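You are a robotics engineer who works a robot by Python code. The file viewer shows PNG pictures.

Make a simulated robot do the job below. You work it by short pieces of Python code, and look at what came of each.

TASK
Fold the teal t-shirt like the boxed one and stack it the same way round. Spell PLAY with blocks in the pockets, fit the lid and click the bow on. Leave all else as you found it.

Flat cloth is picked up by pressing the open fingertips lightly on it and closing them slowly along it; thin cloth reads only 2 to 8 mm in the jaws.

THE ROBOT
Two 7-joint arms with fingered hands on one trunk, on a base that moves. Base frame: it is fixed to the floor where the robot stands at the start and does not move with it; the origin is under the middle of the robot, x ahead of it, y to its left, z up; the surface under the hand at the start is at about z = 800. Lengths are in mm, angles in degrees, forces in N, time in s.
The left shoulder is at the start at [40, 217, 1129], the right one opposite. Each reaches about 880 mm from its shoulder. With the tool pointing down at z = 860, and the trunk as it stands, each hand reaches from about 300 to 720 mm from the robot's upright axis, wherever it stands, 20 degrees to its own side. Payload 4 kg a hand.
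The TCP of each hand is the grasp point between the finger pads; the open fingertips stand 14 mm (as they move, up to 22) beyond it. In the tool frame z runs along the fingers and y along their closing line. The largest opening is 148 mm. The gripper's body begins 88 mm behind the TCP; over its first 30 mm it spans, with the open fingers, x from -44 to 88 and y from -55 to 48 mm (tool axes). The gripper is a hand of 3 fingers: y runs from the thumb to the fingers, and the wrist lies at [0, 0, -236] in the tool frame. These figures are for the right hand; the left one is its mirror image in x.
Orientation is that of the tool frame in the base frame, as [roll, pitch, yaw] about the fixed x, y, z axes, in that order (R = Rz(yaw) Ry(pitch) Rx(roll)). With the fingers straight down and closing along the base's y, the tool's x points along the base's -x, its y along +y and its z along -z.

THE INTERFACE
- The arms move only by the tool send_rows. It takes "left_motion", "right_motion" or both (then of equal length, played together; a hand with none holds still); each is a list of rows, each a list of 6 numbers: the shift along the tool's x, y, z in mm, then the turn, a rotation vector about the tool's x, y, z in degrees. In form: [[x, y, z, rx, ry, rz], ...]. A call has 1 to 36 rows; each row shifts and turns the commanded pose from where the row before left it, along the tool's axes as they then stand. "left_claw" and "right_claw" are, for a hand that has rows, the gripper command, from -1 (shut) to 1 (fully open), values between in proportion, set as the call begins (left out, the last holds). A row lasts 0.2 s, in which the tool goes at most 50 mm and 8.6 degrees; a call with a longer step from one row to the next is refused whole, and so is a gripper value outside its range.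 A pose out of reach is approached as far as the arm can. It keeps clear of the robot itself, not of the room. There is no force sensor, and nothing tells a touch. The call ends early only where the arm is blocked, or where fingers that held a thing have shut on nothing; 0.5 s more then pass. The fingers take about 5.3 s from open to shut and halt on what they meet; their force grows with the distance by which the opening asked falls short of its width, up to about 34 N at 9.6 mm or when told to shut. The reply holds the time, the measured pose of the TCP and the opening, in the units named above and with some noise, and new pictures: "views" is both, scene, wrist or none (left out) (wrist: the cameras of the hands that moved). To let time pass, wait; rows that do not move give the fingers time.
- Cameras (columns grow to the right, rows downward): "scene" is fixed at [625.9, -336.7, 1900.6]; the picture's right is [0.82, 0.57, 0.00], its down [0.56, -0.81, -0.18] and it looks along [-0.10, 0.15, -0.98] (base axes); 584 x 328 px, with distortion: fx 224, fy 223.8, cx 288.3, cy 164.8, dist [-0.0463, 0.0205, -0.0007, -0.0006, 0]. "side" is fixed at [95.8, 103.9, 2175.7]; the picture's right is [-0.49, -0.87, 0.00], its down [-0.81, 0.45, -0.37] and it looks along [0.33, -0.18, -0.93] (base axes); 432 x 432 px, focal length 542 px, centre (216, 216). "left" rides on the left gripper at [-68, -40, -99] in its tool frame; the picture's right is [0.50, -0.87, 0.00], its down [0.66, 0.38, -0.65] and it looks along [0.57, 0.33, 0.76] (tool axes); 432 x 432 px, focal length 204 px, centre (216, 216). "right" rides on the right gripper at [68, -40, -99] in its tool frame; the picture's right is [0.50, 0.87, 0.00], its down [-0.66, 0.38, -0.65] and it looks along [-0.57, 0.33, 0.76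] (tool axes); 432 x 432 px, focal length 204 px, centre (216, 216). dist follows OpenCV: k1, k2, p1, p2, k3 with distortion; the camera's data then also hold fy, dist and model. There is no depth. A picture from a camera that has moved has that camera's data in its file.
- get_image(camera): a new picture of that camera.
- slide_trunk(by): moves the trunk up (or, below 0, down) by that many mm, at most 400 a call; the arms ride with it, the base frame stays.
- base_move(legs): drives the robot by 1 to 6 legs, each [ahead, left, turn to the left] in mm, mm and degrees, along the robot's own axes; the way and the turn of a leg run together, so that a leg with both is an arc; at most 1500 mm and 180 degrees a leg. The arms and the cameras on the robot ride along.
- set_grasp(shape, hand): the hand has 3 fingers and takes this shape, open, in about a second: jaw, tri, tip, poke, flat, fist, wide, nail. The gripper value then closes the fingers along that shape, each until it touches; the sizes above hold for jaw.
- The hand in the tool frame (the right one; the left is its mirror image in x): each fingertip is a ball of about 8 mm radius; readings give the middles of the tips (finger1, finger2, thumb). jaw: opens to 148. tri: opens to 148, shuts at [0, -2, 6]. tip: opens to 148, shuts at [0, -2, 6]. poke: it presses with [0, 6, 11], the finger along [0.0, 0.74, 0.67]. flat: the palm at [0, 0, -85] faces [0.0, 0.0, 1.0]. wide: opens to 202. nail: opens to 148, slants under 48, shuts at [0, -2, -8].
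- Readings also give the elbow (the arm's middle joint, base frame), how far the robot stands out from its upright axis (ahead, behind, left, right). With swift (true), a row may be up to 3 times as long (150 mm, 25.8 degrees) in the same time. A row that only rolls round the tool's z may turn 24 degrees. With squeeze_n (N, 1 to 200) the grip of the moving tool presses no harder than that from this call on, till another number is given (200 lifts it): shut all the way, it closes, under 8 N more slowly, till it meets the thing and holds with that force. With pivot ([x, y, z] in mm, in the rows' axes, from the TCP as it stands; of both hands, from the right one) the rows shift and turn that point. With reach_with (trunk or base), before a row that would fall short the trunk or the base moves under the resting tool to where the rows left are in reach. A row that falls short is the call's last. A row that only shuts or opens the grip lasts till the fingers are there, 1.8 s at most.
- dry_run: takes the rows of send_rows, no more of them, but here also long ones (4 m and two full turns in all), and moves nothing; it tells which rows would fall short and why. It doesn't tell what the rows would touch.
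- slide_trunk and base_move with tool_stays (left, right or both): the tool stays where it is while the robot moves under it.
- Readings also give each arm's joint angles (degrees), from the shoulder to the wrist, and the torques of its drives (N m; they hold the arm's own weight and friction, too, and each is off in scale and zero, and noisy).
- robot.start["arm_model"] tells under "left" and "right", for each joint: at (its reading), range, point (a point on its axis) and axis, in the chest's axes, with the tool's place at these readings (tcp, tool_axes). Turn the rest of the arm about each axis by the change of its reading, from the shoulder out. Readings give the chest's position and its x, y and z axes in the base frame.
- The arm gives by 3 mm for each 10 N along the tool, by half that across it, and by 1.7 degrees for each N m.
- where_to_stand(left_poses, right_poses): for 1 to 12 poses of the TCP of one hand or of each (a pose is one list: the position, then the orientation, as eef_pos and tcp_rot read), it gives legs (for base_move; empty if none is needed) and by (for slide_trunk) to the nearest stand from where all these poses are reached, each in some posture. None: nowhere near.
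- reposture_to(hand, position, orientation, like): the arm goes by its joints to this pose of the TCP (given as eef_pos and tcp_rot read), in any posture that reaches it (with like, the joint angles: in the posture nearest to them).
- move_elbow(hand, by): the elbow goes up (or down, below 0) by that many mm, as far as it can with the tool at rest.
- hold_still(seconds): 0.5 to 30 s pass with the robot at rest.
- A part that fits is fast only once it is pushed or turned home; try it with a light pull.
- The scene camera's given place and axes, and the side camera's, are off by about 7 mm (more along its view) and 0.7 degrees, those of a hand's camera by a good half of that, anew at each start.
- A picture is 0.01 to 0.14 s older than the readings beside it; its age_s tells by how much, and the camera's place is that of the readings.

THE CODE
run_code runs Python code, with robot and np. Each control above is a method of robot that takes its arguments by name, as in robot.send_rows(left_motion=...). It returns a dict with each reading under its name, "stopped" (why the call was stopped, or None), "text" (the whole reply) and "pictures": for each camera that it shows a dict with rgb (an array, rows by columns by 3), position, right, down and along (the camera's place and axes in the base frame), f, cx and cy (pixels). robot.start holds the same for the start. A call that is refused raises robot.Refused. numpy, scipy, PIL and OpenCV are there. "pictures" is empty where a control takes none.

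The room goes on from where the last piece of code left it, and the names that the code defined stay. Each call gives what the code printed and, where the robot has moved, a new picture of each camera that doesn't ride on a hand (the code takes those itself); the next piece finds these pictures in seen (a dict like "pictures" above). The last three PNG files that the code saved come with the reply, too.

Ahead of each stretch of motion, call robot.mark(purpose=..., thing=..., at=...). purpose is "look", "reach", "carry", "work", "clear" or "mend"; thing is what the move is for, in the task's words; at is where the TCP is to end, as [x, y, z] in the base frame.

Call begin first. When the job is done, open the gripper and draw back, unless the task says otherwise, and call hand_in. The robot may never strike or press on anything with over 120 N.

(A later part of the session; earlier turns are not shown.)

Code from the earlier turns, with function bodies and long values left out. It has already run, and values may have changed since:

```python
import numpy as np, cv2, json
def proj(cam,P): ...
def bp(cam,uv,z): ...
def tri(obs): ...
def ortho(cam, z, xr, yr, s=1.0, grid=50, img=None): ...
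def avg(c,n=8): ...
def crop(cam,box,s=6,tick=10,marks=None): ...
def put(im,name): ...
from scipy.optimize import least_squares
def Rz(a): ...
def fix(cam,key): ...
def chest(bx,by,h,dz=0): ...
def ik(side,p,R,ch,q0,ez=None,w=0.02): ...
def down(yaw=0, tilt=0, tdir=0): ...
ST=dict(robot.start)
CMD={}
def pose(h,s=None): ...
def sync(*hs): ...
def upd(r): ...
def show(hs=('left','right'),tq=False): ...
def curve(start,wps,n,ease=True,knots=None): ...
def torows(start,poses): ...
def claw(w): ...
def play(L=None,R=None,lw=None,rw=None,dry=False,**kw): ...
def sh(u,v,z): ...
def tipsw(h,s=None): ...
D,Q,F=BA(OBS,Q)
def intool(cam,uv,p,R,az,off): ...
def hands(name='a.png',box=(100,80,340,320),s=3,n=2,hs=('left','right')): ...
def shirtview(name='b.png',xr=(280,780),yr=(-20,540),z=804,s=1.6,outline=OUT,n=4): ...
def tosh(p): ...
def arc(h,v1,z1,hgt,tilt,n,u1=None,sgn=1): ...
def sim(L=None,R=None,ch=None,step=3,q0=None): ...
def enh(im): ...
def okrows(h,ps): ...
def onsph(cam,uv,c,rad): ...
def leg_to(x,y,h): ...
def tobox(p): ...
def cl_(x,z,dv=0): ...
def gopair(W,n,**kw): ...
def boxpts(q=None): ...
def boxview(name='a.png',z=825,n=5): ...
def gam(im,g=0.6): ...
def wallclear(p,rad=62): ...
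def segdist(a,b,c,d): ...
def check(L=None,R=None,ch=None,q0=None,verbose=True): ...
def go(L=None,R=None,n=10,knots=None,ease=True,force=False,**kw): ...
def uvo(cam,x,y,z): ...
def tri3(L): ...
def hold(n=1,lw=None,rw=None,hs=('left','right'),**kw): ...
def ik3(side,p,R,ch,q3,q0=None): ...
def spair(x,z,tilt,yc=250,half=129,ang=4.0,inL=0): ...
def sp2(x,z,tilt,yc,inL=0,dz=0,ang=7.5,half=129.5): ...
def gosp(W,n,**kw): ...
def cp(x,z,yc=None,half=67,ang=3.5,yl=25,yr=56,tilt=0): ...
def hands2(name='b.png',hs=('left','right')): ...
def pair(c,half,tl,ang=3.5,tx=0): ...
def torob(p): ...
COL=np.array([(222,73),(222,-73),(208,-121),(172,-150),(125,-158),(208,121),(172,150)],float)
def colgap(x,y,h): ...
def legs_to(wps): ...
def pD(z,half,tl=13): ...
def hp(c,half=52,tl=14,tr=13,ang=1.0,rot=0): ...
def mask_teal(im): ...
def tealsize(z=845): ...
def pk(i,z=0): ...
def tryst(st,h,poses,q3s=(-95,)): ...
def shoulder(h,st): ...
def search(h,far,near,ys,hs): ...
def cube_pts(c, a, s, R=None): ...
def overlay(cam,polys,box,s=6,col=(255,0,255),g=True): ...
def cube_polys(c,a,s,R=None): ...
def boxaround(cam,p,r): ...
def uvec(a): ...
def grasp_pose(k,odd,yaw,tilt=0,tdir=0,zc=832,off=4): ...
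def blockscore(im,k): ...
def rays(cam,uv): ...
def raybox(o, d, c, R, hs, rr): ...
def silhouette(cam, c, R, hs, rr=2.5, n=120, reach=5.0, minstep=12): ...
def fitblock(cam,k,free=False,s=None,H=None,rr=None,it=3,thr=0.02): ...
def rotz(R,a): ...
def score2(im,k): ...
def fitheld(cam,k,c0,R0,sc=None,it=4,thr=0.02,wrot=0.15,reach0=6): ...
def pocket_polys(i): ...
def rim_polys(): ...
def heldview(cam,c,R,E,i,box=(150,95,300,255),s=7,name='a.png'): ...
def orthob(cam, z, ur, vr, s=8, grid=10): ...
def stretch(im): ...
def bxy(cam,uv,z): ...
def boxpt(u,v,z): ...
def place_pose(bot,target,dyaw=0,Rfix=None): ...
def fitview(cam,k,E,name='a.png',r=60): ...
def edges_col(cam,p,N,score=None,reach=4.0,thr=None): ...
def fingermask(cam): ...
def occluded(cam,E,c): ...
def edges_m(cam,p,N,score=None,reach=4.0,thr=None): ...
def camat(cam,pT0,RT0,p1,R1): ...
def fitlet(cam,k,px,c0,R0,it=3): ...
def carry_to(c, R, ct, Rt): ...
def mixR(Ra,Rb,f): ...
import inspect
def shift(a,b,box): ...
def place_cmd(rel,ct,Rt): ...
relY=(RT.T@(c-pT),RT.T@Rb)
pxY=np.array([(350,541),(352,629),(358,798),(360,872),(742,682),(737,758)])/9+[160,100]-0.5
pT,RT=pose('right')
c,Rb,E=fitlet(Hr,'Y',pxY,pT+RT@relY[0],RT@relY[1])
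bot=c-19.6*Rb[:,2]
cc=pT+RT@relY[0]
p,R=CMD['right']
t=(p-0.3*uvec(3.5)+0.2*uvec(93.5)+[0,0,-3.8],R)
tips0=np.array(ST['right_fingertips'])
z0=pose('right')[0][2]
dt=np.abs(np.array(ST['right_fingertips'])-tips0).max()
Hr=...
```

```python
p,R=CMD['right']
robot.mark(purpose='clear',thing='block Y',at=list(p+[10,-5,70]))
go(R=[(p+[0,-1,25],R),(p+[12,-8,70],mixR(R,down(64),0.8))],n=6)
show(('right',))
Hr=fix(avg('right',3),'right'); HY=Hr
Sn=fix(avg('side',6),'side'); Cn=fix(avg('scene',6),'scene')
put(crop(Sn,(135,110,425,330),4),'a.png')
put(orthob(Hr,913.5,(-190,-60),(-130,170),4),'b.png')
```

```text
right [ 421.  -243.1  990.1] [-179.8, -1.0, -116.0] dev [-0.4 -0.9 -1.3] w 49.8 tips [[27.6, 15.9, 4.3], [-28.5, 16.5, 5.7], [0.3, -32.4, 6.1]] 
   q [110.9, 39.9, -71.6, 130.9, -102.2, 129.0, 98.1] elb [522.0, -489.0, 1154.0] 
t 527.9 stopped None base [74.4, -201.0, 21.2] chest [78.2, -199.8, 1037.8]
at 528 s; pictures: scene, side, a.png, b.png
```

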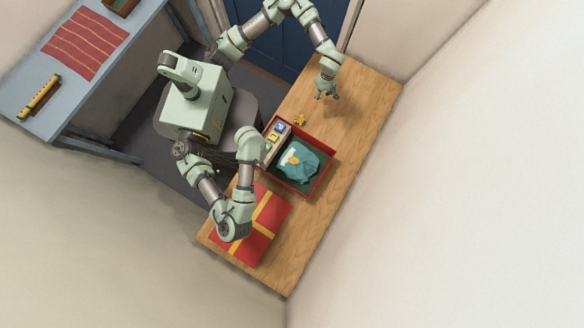

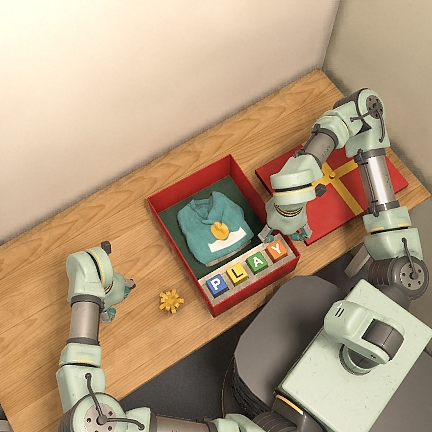

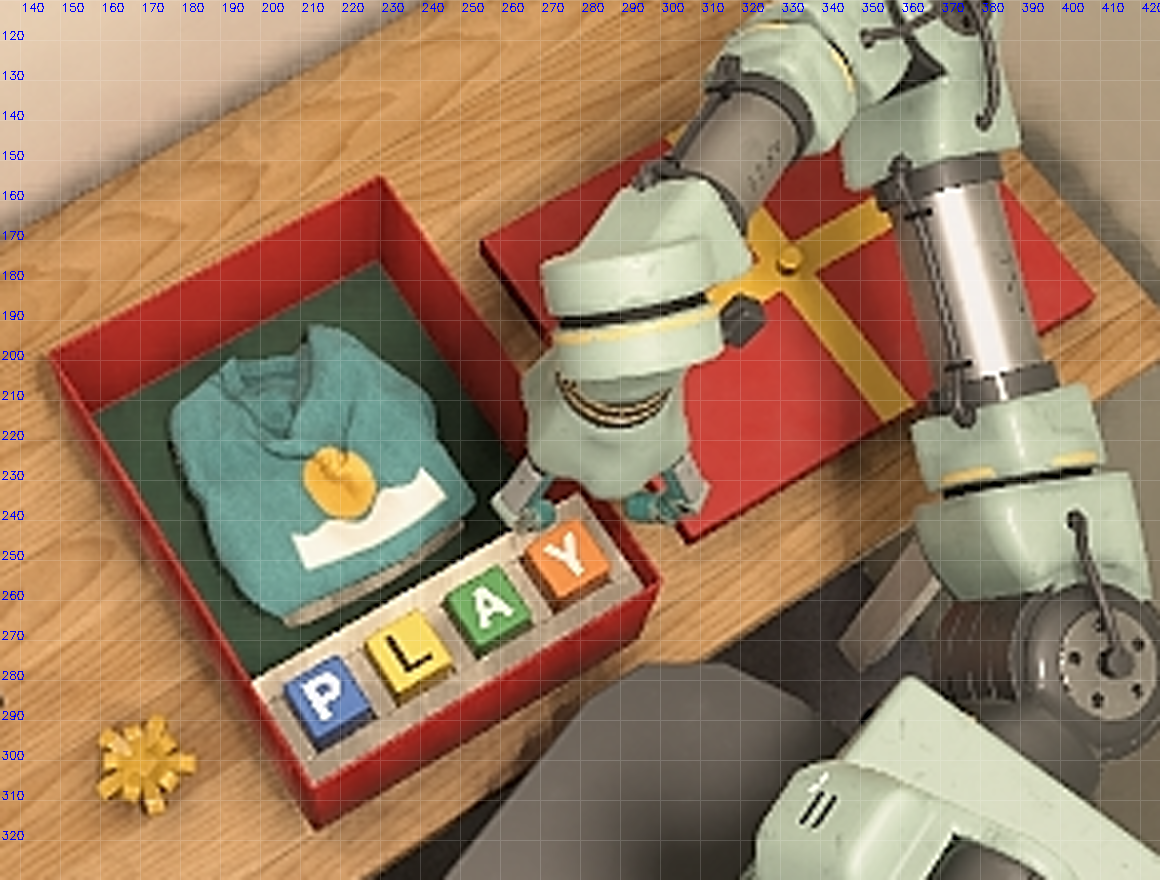

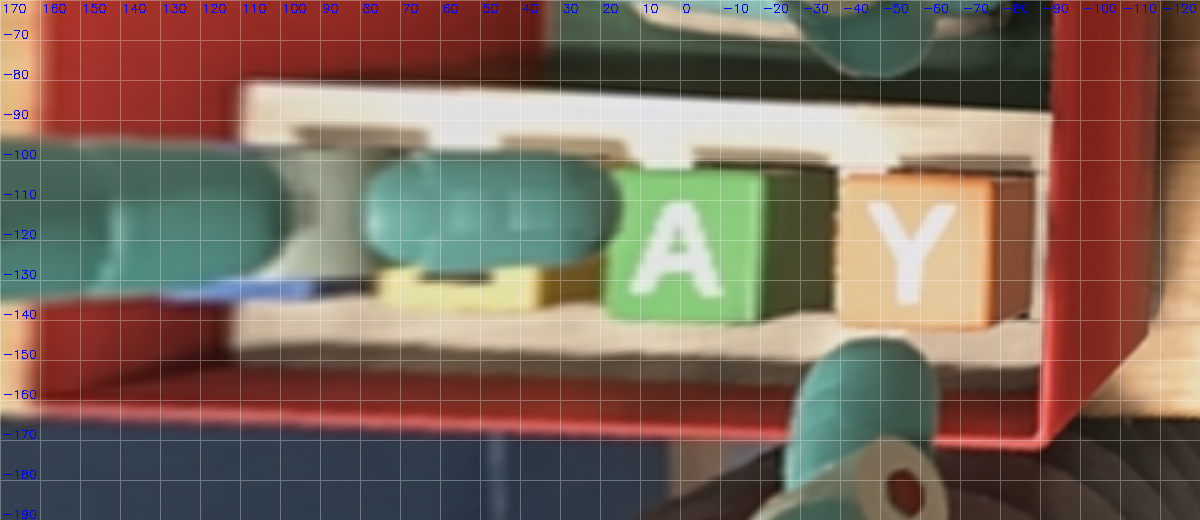

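```python
from scipy.ndimage import map_coordinates
def redness(rgb):
    f=rgb.astype(float)+8; return (f[...,0]-f[...,1])/(f[...,0]+f[...,1])
def rect(cx,cy,a,L,W,z):
    return np.array([Rz(a)@[sx*L/2,sy*W/2,0]+[cx,cy,z] for sx,sy in((1,1),(1,-1),(-1,-1),(-1,1))])
def drawp(cam,polys,box,s,g=0.8):
    im=crop(cam,box,s,1000); im=np.ascontiguousarray(np.clip(255*(im/255.)**g,0,255).astype(np.uint8))
    for P,cl in polys:
        P=np.array(P); P=np.vstack([np.linspace(P[j],P[(j+1)%len(P)],16) for j in range(len(P))]); uv=(proj(cam,P)+0.5-box[:2])*s
        cv2.polylines(im,[np.round(uv*16).astype(np.int32)],True,cl,1,cv2.LINE_AA,4)
    return im
Q0=dict(Q)
a=ortho(Sn,920.6,(330,720),(-300,20),2.6); b=ortho(Cn,920.6,(330,720),(-300,20),2.6)
put(np.hstack([a,b]),'a.png')
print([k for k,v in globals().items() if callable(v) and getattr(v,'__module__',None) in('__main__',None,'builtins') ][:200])
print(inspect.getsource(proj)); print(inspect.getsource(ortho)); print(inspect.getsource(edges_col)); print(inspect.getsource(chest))
for st in [(74.4,-201,21.2),(70,-130,12),(70,-100,8),(70,-60,5)]:
    print(st,colgap(*st))
    tryst((*st,-90) if 'dz' in str(inspect.signature(chest)) else st,'right',[('knob',[535,-493,836],down(90)),('box',[523,-140,945],down(0)),('box',[523,-140,945],down(180))])
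```

```text
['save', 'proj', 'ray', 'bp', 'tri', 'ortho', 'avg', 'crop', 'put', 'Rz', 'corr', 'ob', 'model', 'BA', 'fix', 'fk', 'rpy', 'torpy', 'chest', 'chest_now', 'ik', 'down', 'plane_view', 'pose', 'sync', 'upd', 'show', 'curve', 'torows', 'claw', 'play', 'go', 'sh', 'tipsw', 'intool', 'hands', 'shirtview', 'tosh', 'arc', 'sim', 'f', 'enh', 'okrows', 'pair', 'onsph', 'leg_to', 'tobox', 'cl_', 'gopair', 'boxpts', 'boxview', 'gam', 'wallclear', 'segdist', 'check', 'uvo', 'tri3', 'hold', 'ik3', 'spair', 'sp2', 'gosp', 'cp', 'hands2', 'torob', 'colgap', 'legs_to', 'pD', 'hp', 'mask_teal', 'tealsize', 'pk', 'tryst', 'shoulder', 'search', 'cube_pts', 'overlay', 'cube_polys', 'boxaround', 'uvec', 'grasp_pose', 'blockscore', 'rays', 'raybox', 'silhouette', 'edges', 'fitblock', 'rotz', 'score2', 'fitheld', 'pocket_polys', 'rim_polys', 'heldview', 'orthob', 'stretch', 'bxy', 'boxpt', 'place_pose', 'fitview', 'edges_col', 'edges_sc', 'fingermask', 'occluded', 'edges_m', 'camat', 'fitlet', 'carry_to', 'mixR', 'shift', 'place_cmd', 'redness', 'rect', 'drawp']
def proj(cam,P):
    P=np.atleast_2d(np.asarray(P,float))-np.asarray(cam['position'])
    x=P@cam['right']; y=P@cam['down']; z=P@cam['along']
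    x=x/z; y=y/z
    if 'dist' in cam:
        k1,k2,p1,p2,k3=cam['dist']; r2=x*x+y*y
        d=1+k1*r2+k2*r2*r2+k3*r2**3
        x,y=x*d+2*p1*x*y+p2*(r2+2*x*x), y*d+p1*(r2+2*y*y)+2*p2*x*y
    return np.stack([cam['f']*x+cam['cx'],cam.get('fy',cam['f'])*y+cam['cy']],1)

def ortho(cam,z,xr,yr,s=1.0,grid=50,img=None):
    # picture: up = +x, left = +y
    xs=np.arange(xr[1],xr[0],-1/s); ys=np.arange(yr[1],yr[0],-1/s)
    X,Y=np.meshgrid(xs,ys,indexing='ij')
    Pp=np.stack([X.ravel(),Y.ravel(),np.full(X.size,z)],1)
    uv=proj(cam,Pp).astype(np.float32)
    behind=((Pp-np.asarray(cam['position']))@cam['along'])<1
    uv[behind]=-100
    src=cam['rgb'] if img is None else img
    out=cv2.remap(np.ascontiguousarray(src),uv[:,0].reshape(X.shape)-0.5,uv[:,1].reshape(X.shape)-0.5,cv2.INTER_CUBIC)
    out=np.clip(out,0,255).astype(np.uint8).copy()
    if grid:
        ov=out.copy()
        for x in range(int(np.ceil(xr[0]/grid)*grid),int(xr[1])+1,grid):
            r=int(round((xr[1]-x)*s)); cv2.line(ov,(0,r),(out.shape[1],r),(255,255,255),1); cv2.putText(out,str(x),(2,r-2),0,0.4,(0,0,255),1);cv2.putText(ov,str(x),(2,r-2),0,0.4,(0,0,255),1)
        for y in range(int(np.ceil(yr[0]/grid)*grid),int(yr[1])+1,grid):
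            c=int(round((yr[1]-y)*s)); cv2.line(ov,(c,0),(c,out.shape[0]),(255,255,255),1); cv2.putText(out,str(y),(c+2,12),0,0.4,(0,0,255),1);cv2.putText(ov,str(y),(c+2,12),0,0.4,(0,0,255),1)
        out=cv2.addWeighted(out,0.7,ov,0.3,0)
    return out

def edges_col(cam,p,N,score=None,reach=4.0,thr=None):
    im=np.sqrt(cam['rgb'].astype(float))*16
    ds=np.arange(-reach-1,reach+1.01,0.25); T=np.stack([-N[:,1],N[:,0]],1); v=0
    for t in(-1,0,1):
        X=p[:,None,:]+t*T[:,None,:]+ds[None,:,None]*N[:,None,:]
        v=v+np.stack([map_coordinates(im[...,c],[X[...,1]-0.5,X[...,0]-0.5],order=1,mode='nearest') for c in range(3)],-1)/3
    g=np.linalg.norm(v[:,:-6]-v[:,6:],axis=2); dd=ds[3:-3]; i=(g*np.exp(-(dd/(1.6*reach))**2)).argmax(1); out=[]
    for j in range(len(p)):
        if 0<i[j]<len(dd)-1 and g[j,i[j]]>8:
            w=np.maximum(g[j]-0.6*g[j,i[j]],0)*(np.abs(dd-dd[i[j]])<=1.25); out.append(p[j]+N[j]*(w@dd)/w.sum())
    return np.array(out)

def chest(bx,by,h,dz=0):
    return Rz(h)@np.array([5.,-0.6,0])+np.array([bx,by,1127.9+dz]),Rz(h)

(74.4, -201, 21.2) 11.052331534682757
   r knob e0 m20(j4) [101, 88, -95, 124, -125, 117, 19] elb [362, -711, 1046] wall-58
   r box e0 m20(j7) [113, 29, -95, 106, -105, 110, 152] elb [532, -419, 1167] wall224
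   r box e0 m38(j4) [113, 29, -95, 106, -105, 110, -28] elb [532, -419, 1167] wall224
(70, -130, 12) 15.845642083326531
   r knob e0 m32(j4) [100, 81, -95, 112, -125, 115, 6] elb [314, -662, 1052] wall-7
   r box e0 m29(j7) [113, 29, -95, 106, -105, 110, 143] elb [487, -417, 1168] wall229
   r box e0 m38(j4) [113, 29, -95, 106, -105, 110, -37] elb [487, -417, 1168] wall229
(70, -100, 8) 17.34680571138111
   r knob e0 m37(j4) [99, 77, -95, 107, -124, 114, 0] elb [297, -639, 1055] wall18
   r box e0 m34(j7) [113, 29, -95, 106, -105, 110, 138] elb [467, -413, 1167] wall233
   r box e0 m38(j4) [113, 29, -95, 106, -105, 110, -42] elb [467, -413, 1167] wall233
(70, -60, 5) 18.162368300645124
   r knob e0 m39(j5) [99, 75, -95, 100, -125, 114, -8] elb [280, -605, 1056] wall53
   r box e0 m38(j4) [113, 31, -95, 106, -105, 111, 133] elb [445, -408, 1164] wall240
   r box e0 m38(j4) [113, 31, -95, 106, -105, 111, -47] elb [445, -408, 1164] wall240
at 528 s; pictures: a.png
```

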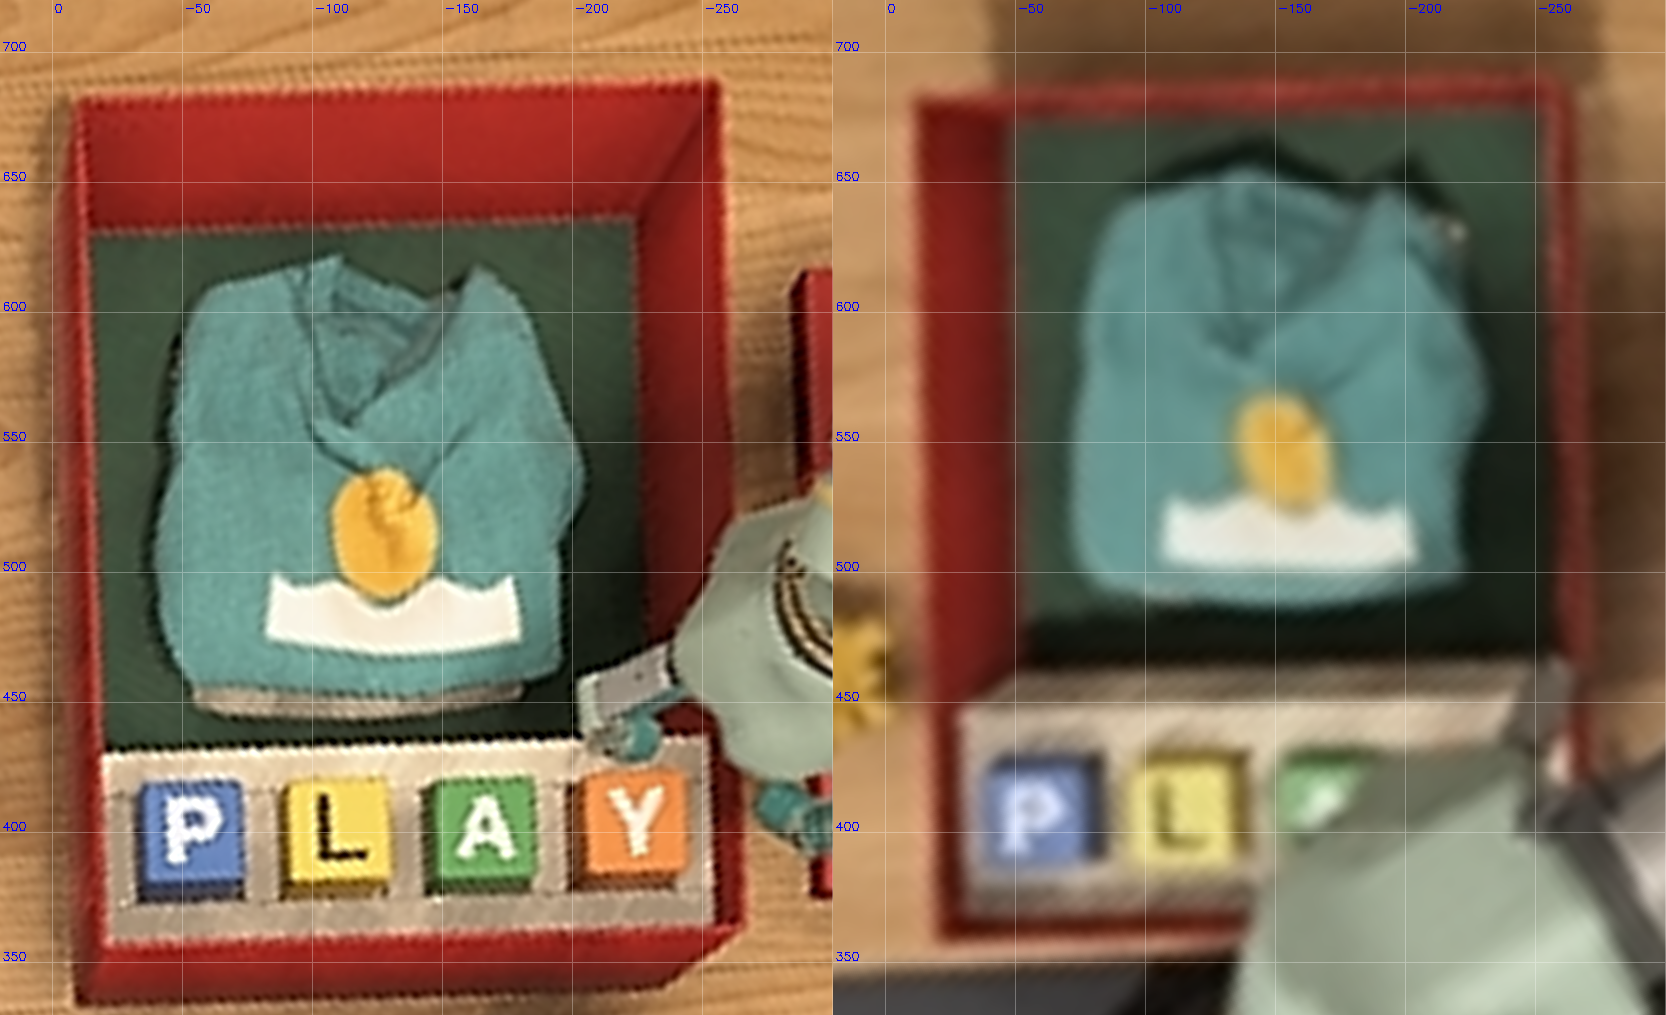

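```python
def drawp(cam,polys,box,s,g=0.8):
    box=tuple(int(b) for b in box)
    im=crop(cam,box,s,1000); im=np.ascontiguousarray(np.clip(255*(im/255.)**g,0,255).astype(np.uint8))
    for P,cl in polys:
        P=np.array(P); P=np.vstack([np.linspace(P[j],P[(j+1)%len(P)],16) for j in range(len(P))]); uv=(proj(cam,P)-box[:2])*s-0.5
        cv2.polylines(im,[np.round(uv*16).astype(np.int32)],True,cl,1,cv2.LINE_AA,4)
    return im
legs,g=legs_to([(68,-62,5)]); print(legs,g)
print(COL)
print(ST['text'] if 'text' in ST else ST.keys())
```

```text
[[25.355460005188153, 137.29008314395205, -16.2]] [13. 14. 15. 16. 16. 17. 18. 18. 19. 19. 19. 20. 20. 20. 20. 20. 20. 20.
 20. 20.]
[[ 222.   73.]
 [ 222.  -73.]
 [ 208. -121.]
 [ 172. -150.]
 [ 125. -158.]
 [ 208.  121.]
 [ 172.  150.]]
t: 527.9
left_eef_pos: [477.9, 176.8, 950.0]
left_tcp_rot: [-180.0, 0.0, -179.8]
left_grip_width: 30.8
left_shape: jaw
left_fingertips: [[-20.6, 11.6, 5.9], [19.3, 11.9, 6.1], [-0.1, -24.7, 6.4]]
left_joint angles: [126.7, 33.7, -121.0, 92.8, -90.1, 97.3, -91.9]
left_joint torques: [14.88, -3.57, 3.29, -2.58, 0.25, -0.36, -0.34]
left_elbow: [216.0, 279.0, 1216.0]
right_eef_pos: [421.0, -243.1, 990.1]
right_tcp_rot: [-179.8, -1.0, -116.0]
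right_grip_width: 49.8
right_shape: jaw
right_fingertips: [[27.6, 15.9, 4.3], [-28.5, 16.5, 5.7], [0.3, -32.4, 6.1]]
right_joint angles: [110.9, 39.9, -71.6, 130.9, -102.2, 129.0, 98.1]
right_joint torques: [12.44, -1.91, 4.7, -2.57, 0.2, 0.11, 0.05]
right_elbow: [522.0, -489.0, 1154.0]
right joints allow a turn about the tool's z of: [90.0, -270.0]
trunk travel left (down, up): [-209.0, 297.0]
robot x, y, heading: [74.4, -201.0, 21.2]
stands out: [590.0, 280.0, 480.0, 500.0]
chest position: [78.2, -199.8, 1037.8]
chest axes: [[0.9336, 0.3584, -0.0042], [-0.3584, 0.9336, 0.0001], [0.0039, 0.0014, 1.0]]
at 528 s; pictures: none, as the robot has not moved
```

```python
HLa=fix(avg('left',4),'left')
robot.mark(purpose='reach',thing='lid',at=[535,-493,836])
r=upd(robot.base_move(legs=legs)); print(r['stopped']); sync(); show()
HLb=fix(avg('left',4),'left'); HRb=fix(avg('right',4),'right')
Sn=fix(avg('side',8),'side'); Cn=fix(avg('scene',8),'scene')
put(np.hstack([crop(HLa,(0,0,432,432),2,40),crop(HLb,(0,0,432,432),2,40)]),'a.png')
put(crop(HRb,(0,0,432,432),2,40),'b.png')
put(crop(Sn,(135,110,425,330),4),'c.png')
```

```text
None
left [561.4 190.8 949.3] [-179.9, 0.0, 164.2] dev [0. 0. 0.] w 30.8 tips [[-20.6, 11.6, 5.9], [19.3, 11.9, 6.1], [-0.1, -24.7, 6.4]] 
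   q [126.7, 33.8, -121.0, 92.8, -90.1, 97.3, -92.0] elb [337.0, 361.0, 1216.0] 
right [ 391.  -197.2  990.1] [-179.9, -0.9, -132.1] dev [0. 0. 0.] w 49.8 tips [[27.6, 15.9, 4.3], [-28.5, 16.5, 5.7], [0.3, -32.4, 6.1]] 
   q [110.8, 40.1, -71.5, 130.9, -102.2, 128.8, 98.1] elb [420.0, -463.0, 1153.0] 
t 529.7 stopped None base [71.2, -63.6, 5.0] chest [73.2, -60.8, 1037.7]
at 530 s; pictures: scene, side, a.png, b.png, c.png
```

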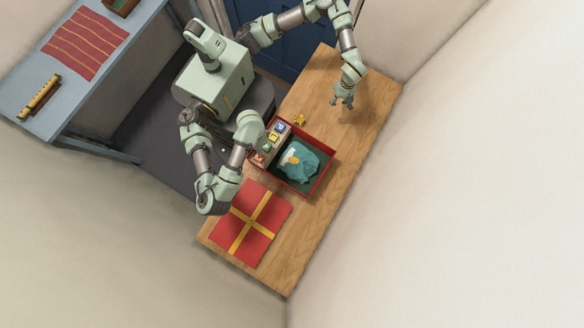

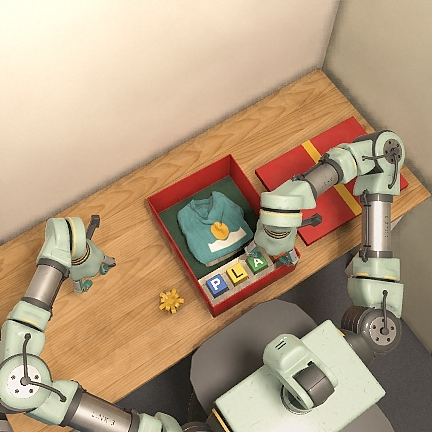

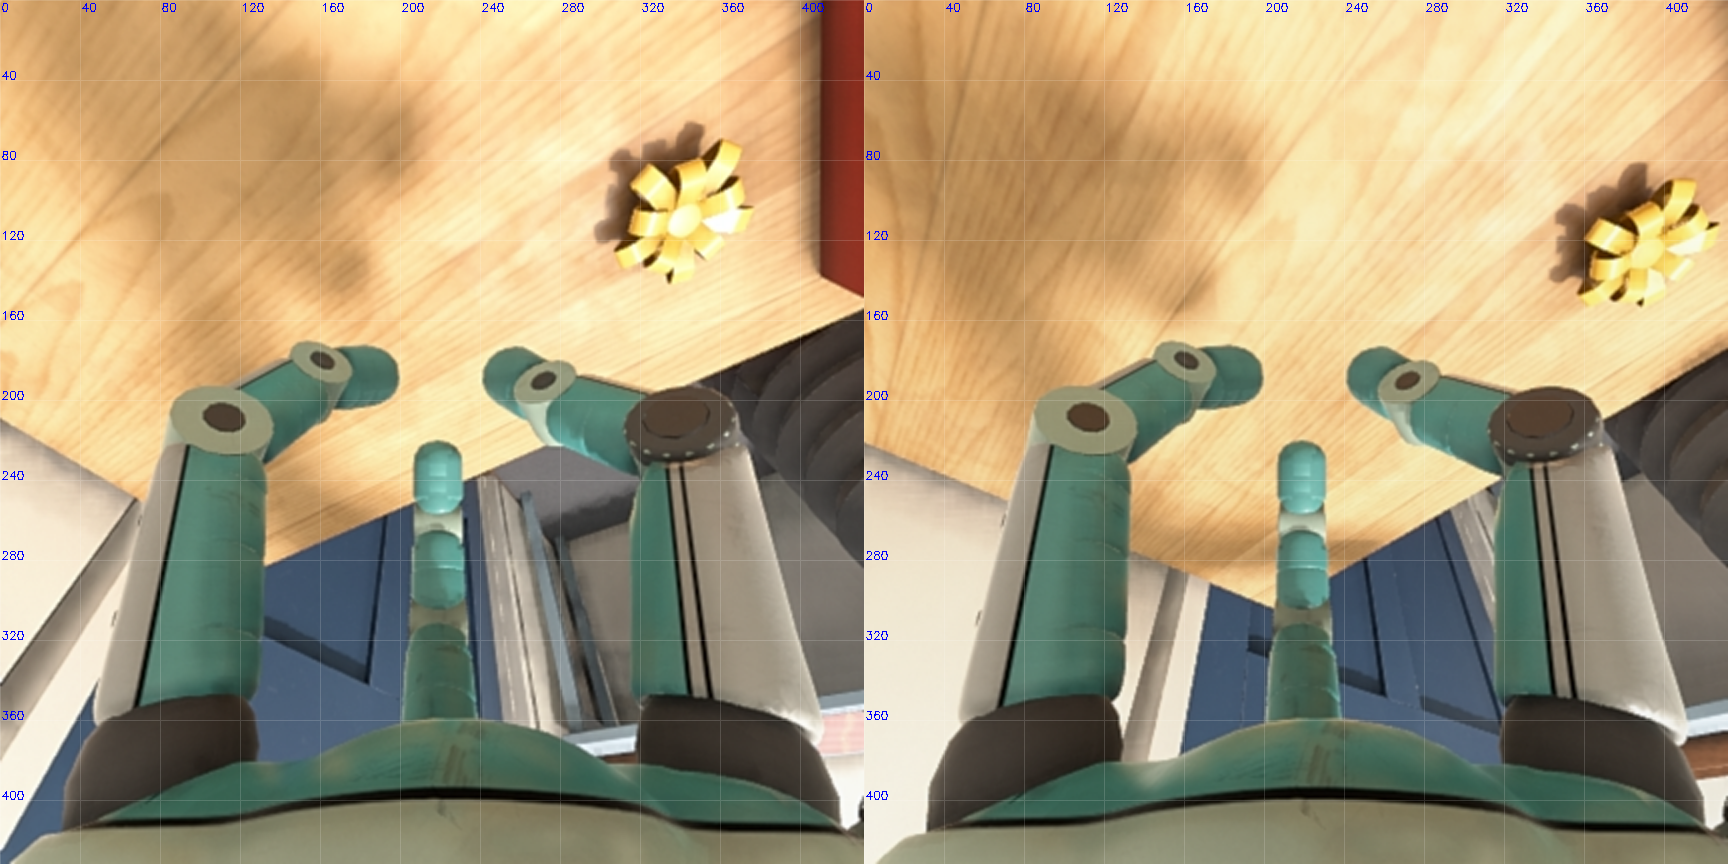

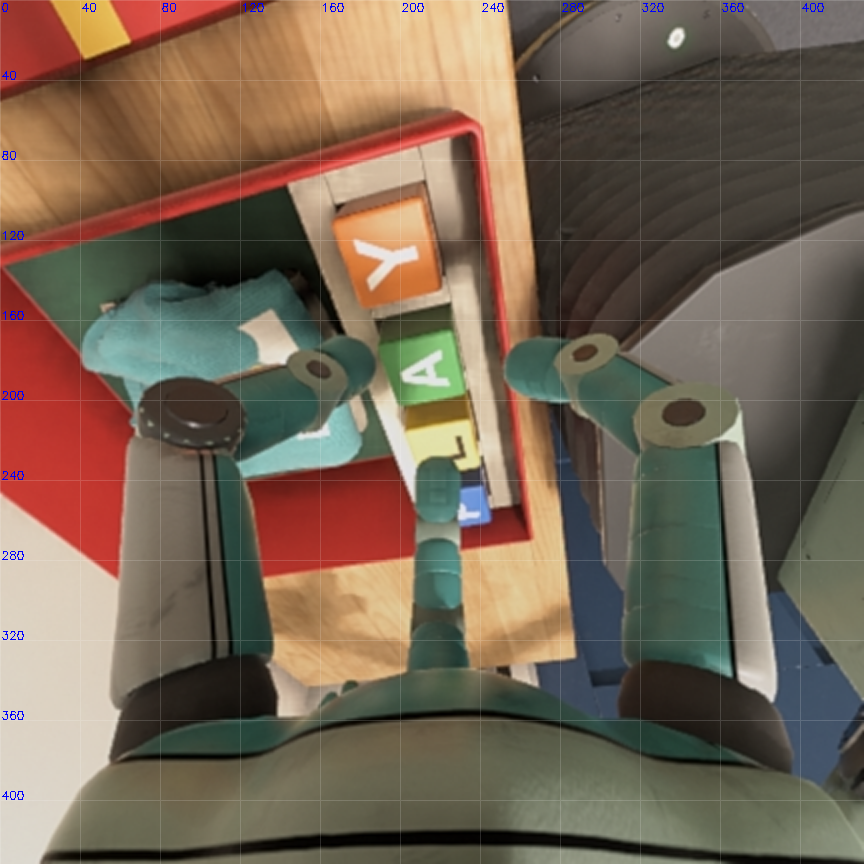

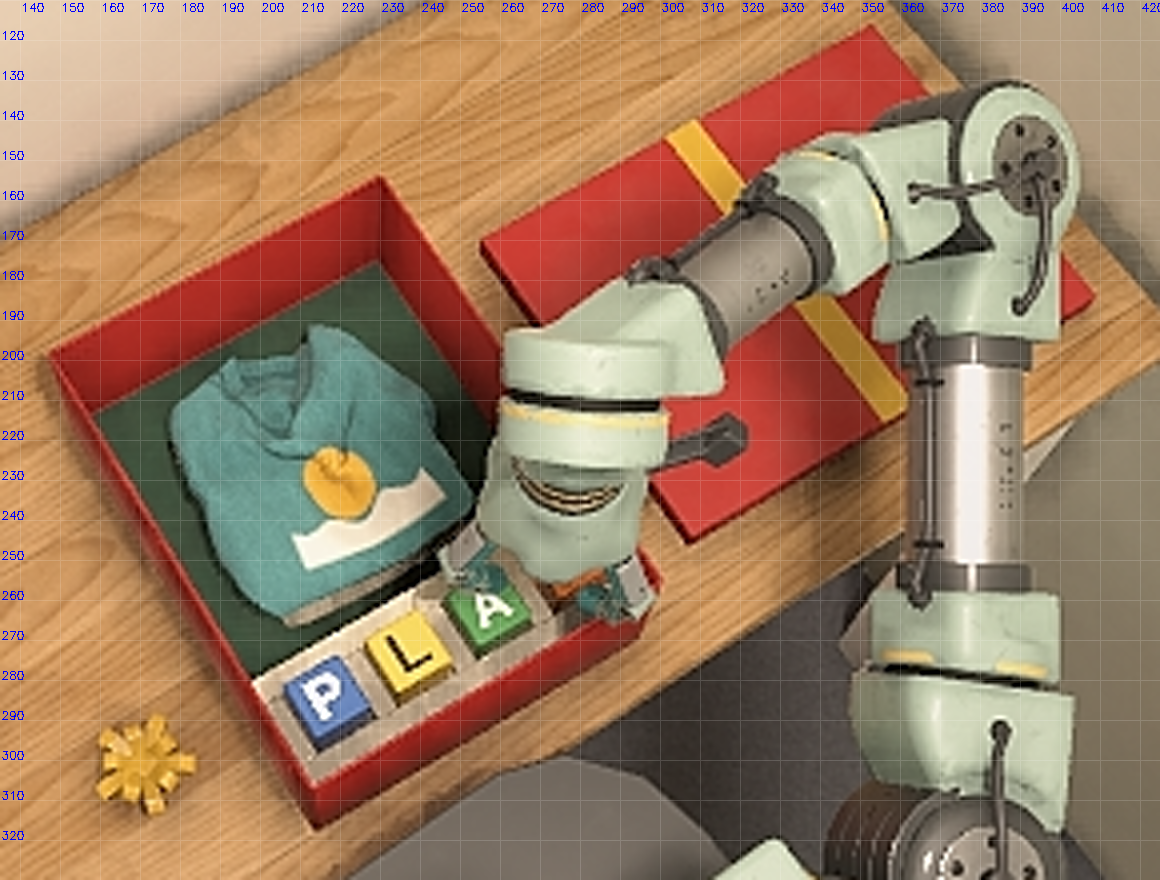

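```python
def fitrect(cam,x0,L,W,z,sides=(0,1,2,3),reach=3,n=40,free=(0,1,2),mask=None,it=3,verbose=True,ends=0.04):
    # x0=(cx,cy,yaw); side0:+L, 1:-W, 2:-L, 3:+W ; returns pose and per-side offsets (mm, outward)
    x=np.array(x0,float)
    for k in range(it):
        P=rect(*x,L,W,z); pts=[]
        for s in sides:
            t=np.linspace(ends,1-ends,n)[:,None]; X=P[s]*(1-t)+P[(s+1)%4]*t
            ok=((X-cam['position'])@cam['along'])>20; X=X[ok]
            p=proj(cam,X); T=proj(cam,X+(P[(s+1)%4]-P[s])*0.001)-p; N=np.stack([T[:,1],-T[:,0]],1); N/=np.linalg.norm(N,axis=1)[:,None]
            h,w=cam['rgb'].shape[:2]; ok=(p[:,0]>4)&(p[:,0]<w-4)&(p[:,1]>4)&(p[:,1]<h-4)
            if mask is not None: ok&=mask(p)
            if ok.sum()==0: continue
            E=edges_col(cam,p[ok],N[ok],None,reach if k==0 else min(reach,2))
            pts+=[(s,bp(cam,e,z)) for e in E]
        S_=np.array([s for s,_ in pts]); W_=np.array([q for _,q in pts])
        def off(x):
            l=(W_-[x[0],x[1],z])@Rz(x[2]); return np.choose(S_,[l[:,0]-L/2,-l[:,1]-W/2,-l[:,0]-L/2,l[:,1]-W/2])
        def res(v):
            y=x.copy(); y[list(free)]=v; return np.r_[off(y),0.01*(v-x[list(free)])]
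        if free: x[list(free)]=least_squares(res,x[list(free)],loss='cauchy',f_scale=0.5).x
    o=off(x)
    if verbose: print(x.round(2),{s:(round(np.median(o[S_==s]),2),int((S_==s).sum()),round(np.median(np.abs(o[S_==s]-np.median(o[S_==s]))),2)) for s in sides if (S_==s).any()})
    return x,W_
xs,_=fitrect(Sn,(523,-137.6,1.7),326.1,246.1,920.6,sides=(0,1))
xc,_=fitrect(Cn,(523,-137.6,1.7),326.1,246.1,920.6,sides=(2,3))
xr,Wr=fitrect(HRb,(523,-139,1.7),326.1,246.1,920.6,sides=(0,2,3),reach=4,mask=lambda p:~occluded(HRb,p,None))
put(drawp(HRb,[(rect(*xr,326.1,246.1,920.6),(0,255,0)),(rect(*xr,326.1,246.1,801),(0,255,255))],(0,30,300,310),4),'a.png')
put(ortho(HRb,920.6,(340,720),(-290,10),3,10),'b.png')
print(tri([(HLa,(342.5,110)),(HLb,(391.5,126)),(Sn,(171.3,300.5))]))
put(np.hstack([crop(HLa,(295,60,385,150),9),crop(HLb,(342,75,432,165),9)]),'c.png')
```

```text
[ 522.29 -137.98    1.52] {0: (np.float64(0.04), 40, np.float64(0.21)), 1: (np.float64(-0.0), 35, np.float64(0.57))}
[ 516.56 -139.16    1.57] {2: (np.float64(-0.55), 40, np.float64(2.73)), 3: (np.float64(-0.03), 40, np.float64(0.21))}
[ 522.66 -141.96    1.45] {0: (np.float64(-4.2), 18, np.float64(0.04)), 2: (np.float64(-0.06), 32, np.float64(0.13)), 3: (np.float64(-0.03), 24, np.float64(0.2))}
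(array([441.69725968,  55.93124601, 826.06968388]), [0.8, 0.7, 1.3])
at 530 s; pictures: a.png, b.png, c.png
```

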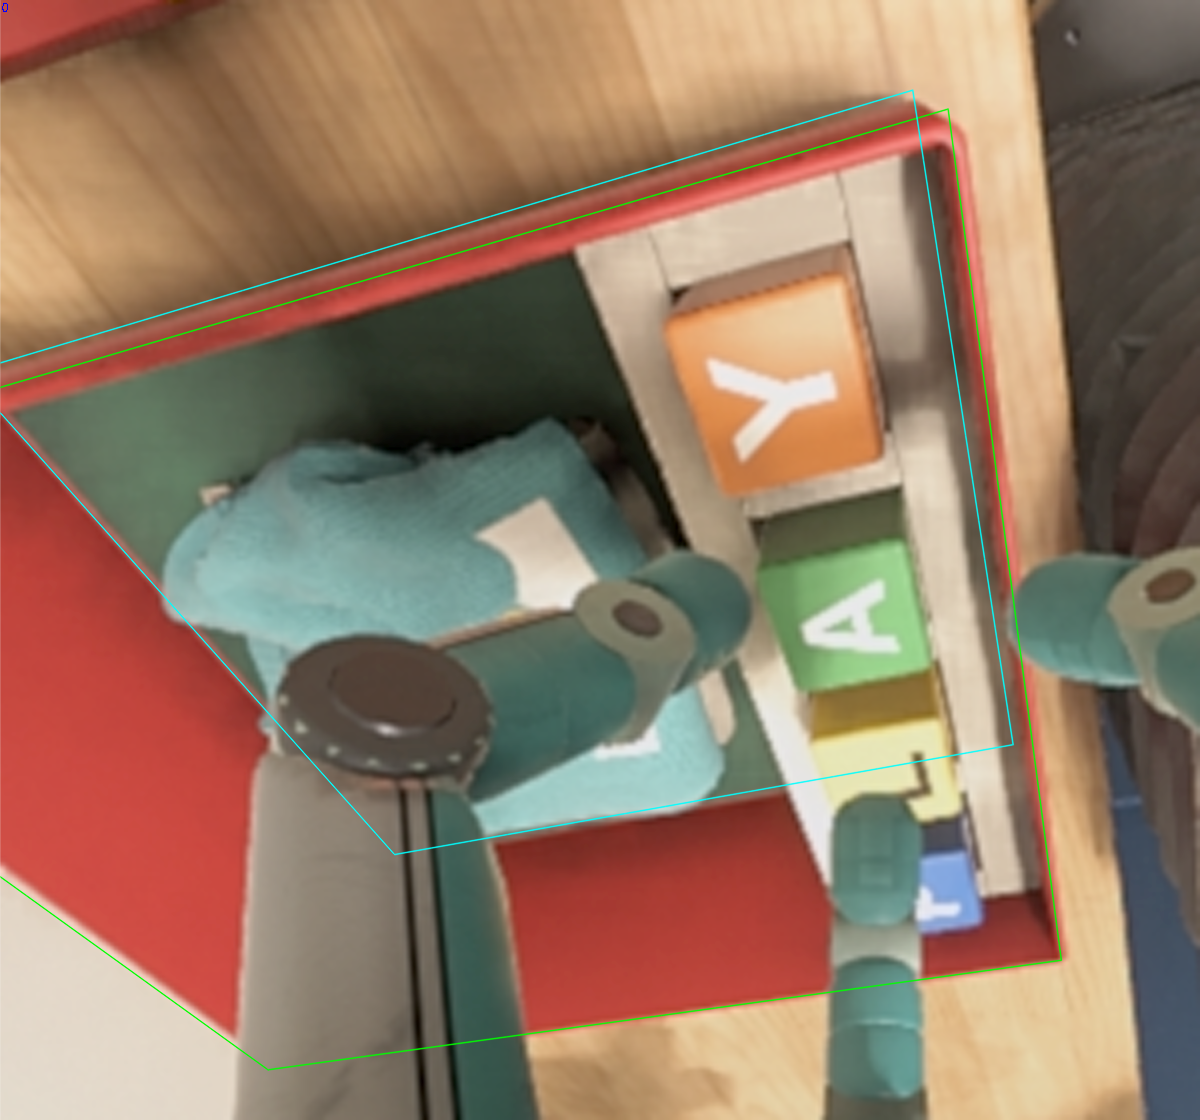

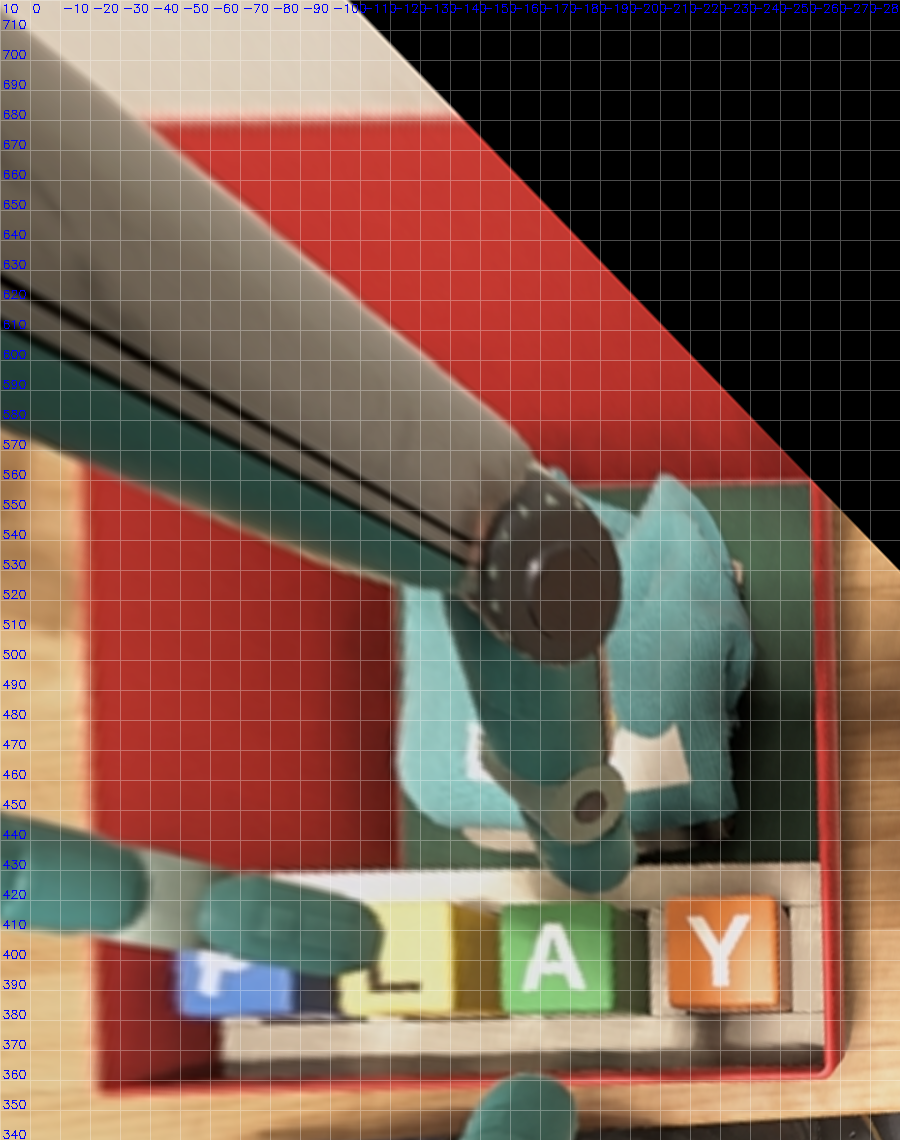

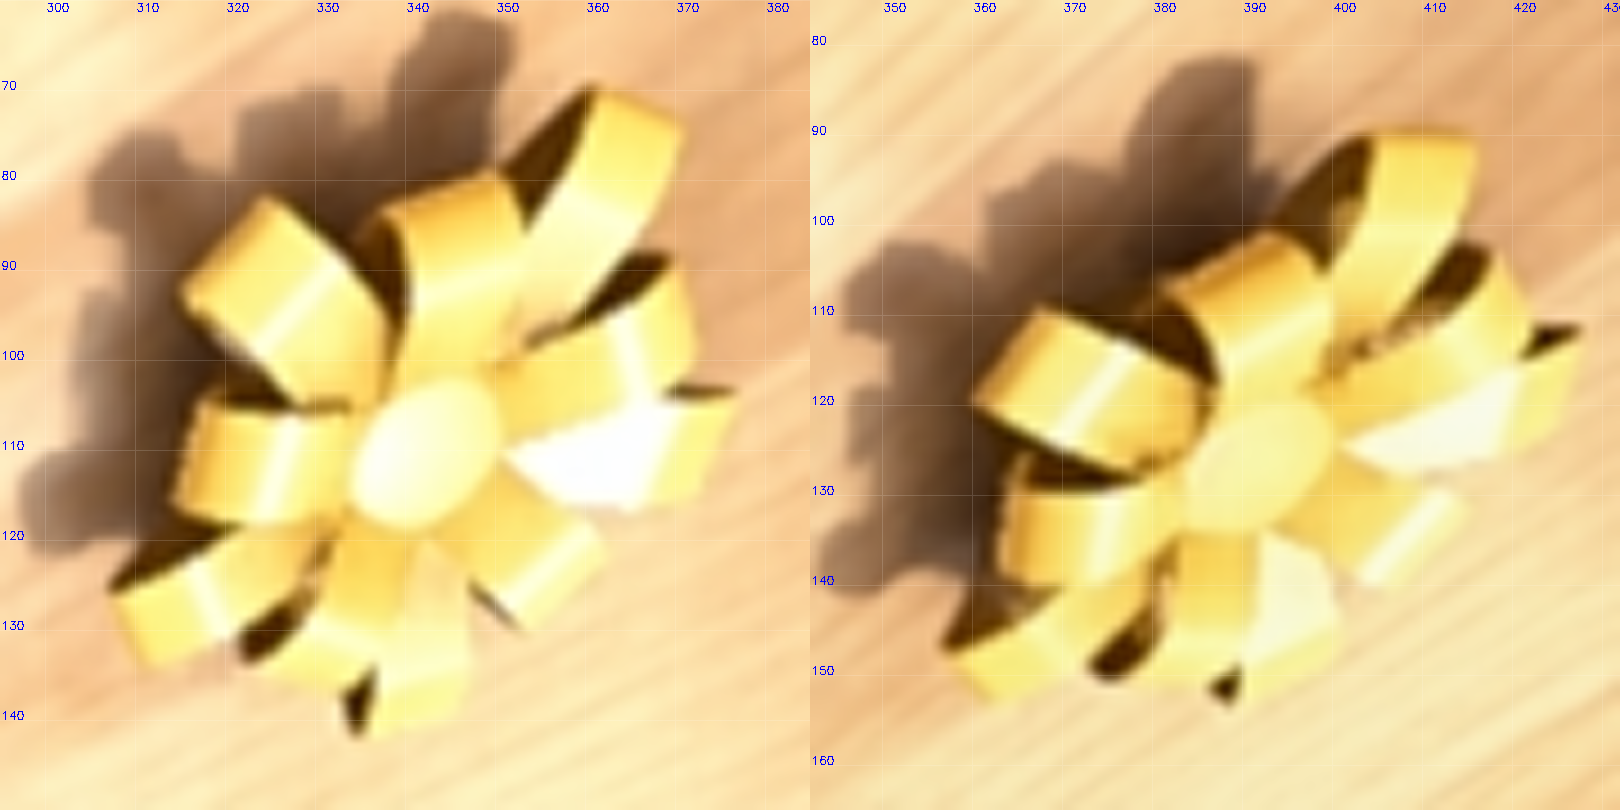

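```python
S1=Sn
ims=[ortho(c,920.6,(345,445),(-285,-185),5.5,10) for c in (HY,HRb,S1)]
put(np.hstack(ims),'a.png')
ims=[ortho(c,913.5,(370,440),(-255,-125),4.3,10) for c in (HY,HRb,S1)]
put(np.hstack(ims),'b.png')
print(HY['position'],HRb['position'])
```

```text
[ 428.55810055 -324.6318727  1093.72928965] [ 375.94488539 -277.99905587 1093.41148624]
at 530 s; pictures: a.png, b.png
```

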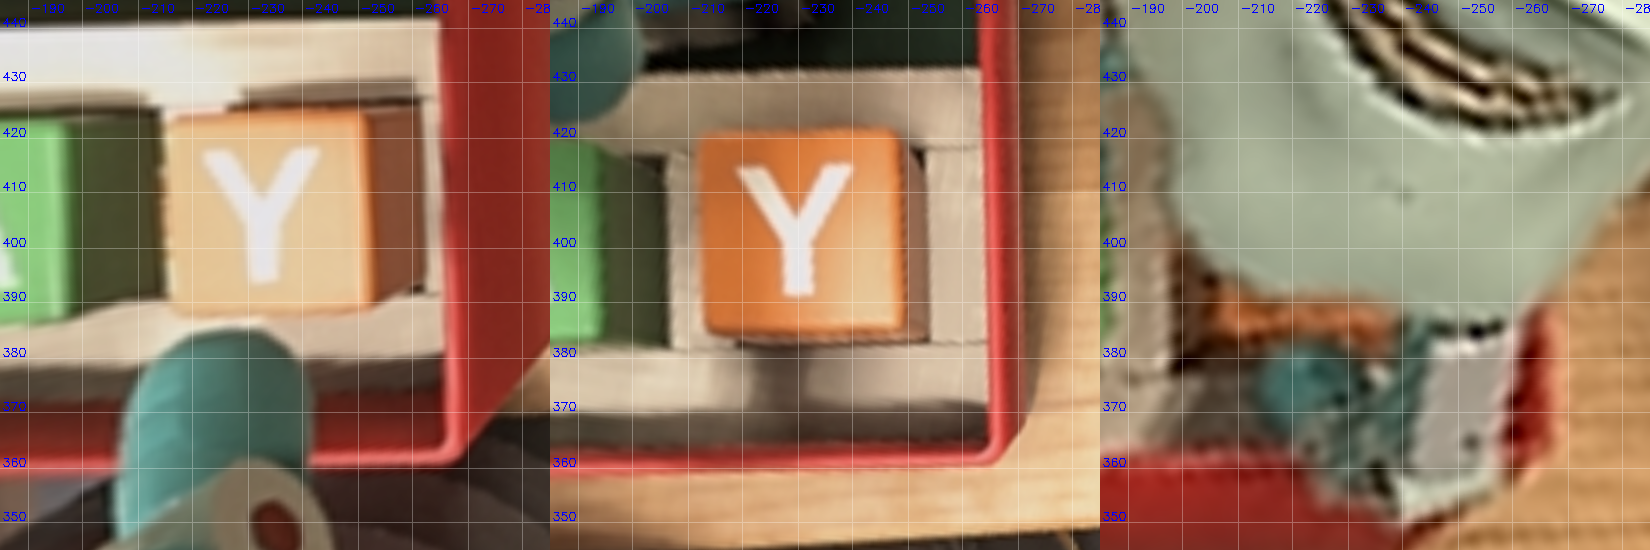

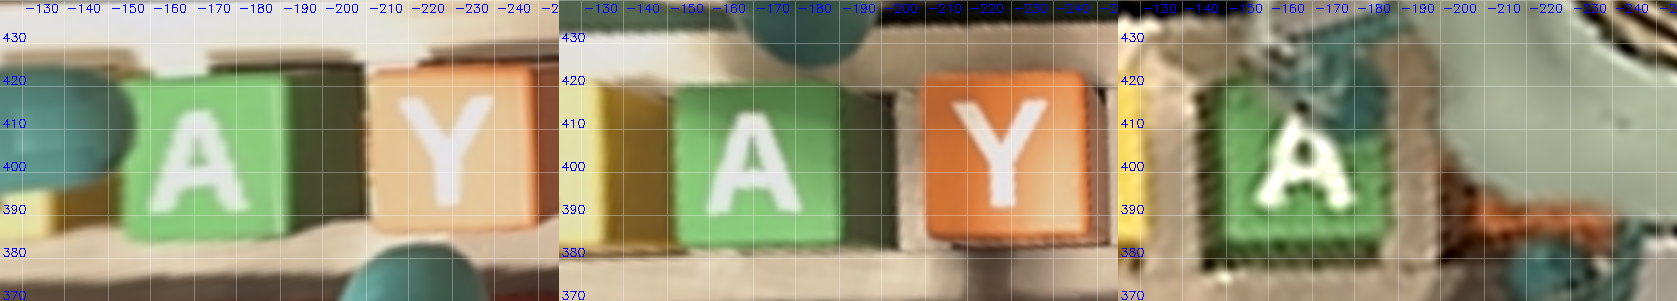

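```python
Q['bx'],Q['by'],Q['ba']=522.5,-141.0,1.5
R62=down(62)
wp=[(np.array([450,-330,985.]),down(54)),(np.array([525,-470,925.]),down(61)),(np.array([535,-494,882.]),R62)]
go(R=wp,n=12,dry=True)
robot.mark(purpose='reach',thing='lid',at=[535,-494,836])
go(R=wp,n=12,rw=34)
show(('right',))
Hr=fix(avg('right',4),'right'); HK0=Hr
put(crop(Hr,(0,0,432,432),2,40),'a.png')
put(crop(Hr,(175,130,265,220),10),'b.png')
```

```text
check: wall 55 arm-arm 433 err 0.0 elbow z 1081 joint margin 15 {'left': ([127, 34, -121, 93, -90, 97, -92], [337, 364, 1215]), 'right': ([111, 74, -103, 98, -123, 119, 17], [280, -602, 1081])}
DRY every row is in reach
right fingertips at the last pose, as now bent (base frame): [[507.0, -512.0, 876.0], [533.0, -462.0, 875.0], [563.0, -510.0, 875.0]]
right [ 534.6 -494.   881.6] [179.8, 0.2, -118.0] dev [-0.4  0.  -0.4] w 33.7 tips [[22.4, 13.1, 6.3], [-20.9, 12.8, 6.3], [0.0, -24.7, 5.9]] 
   q [110.4, 74.2, -100.6, 99.4, -124.5, 121.0, 16.7] elb [278.0, -606.0, 1078.0] 
t 533.4 stopped None base [71.2, -63.6, 4.9] chest [72.8, -62.8, 1037.8]
at 533 s; pictures: scene, side, a.png, b.png
```

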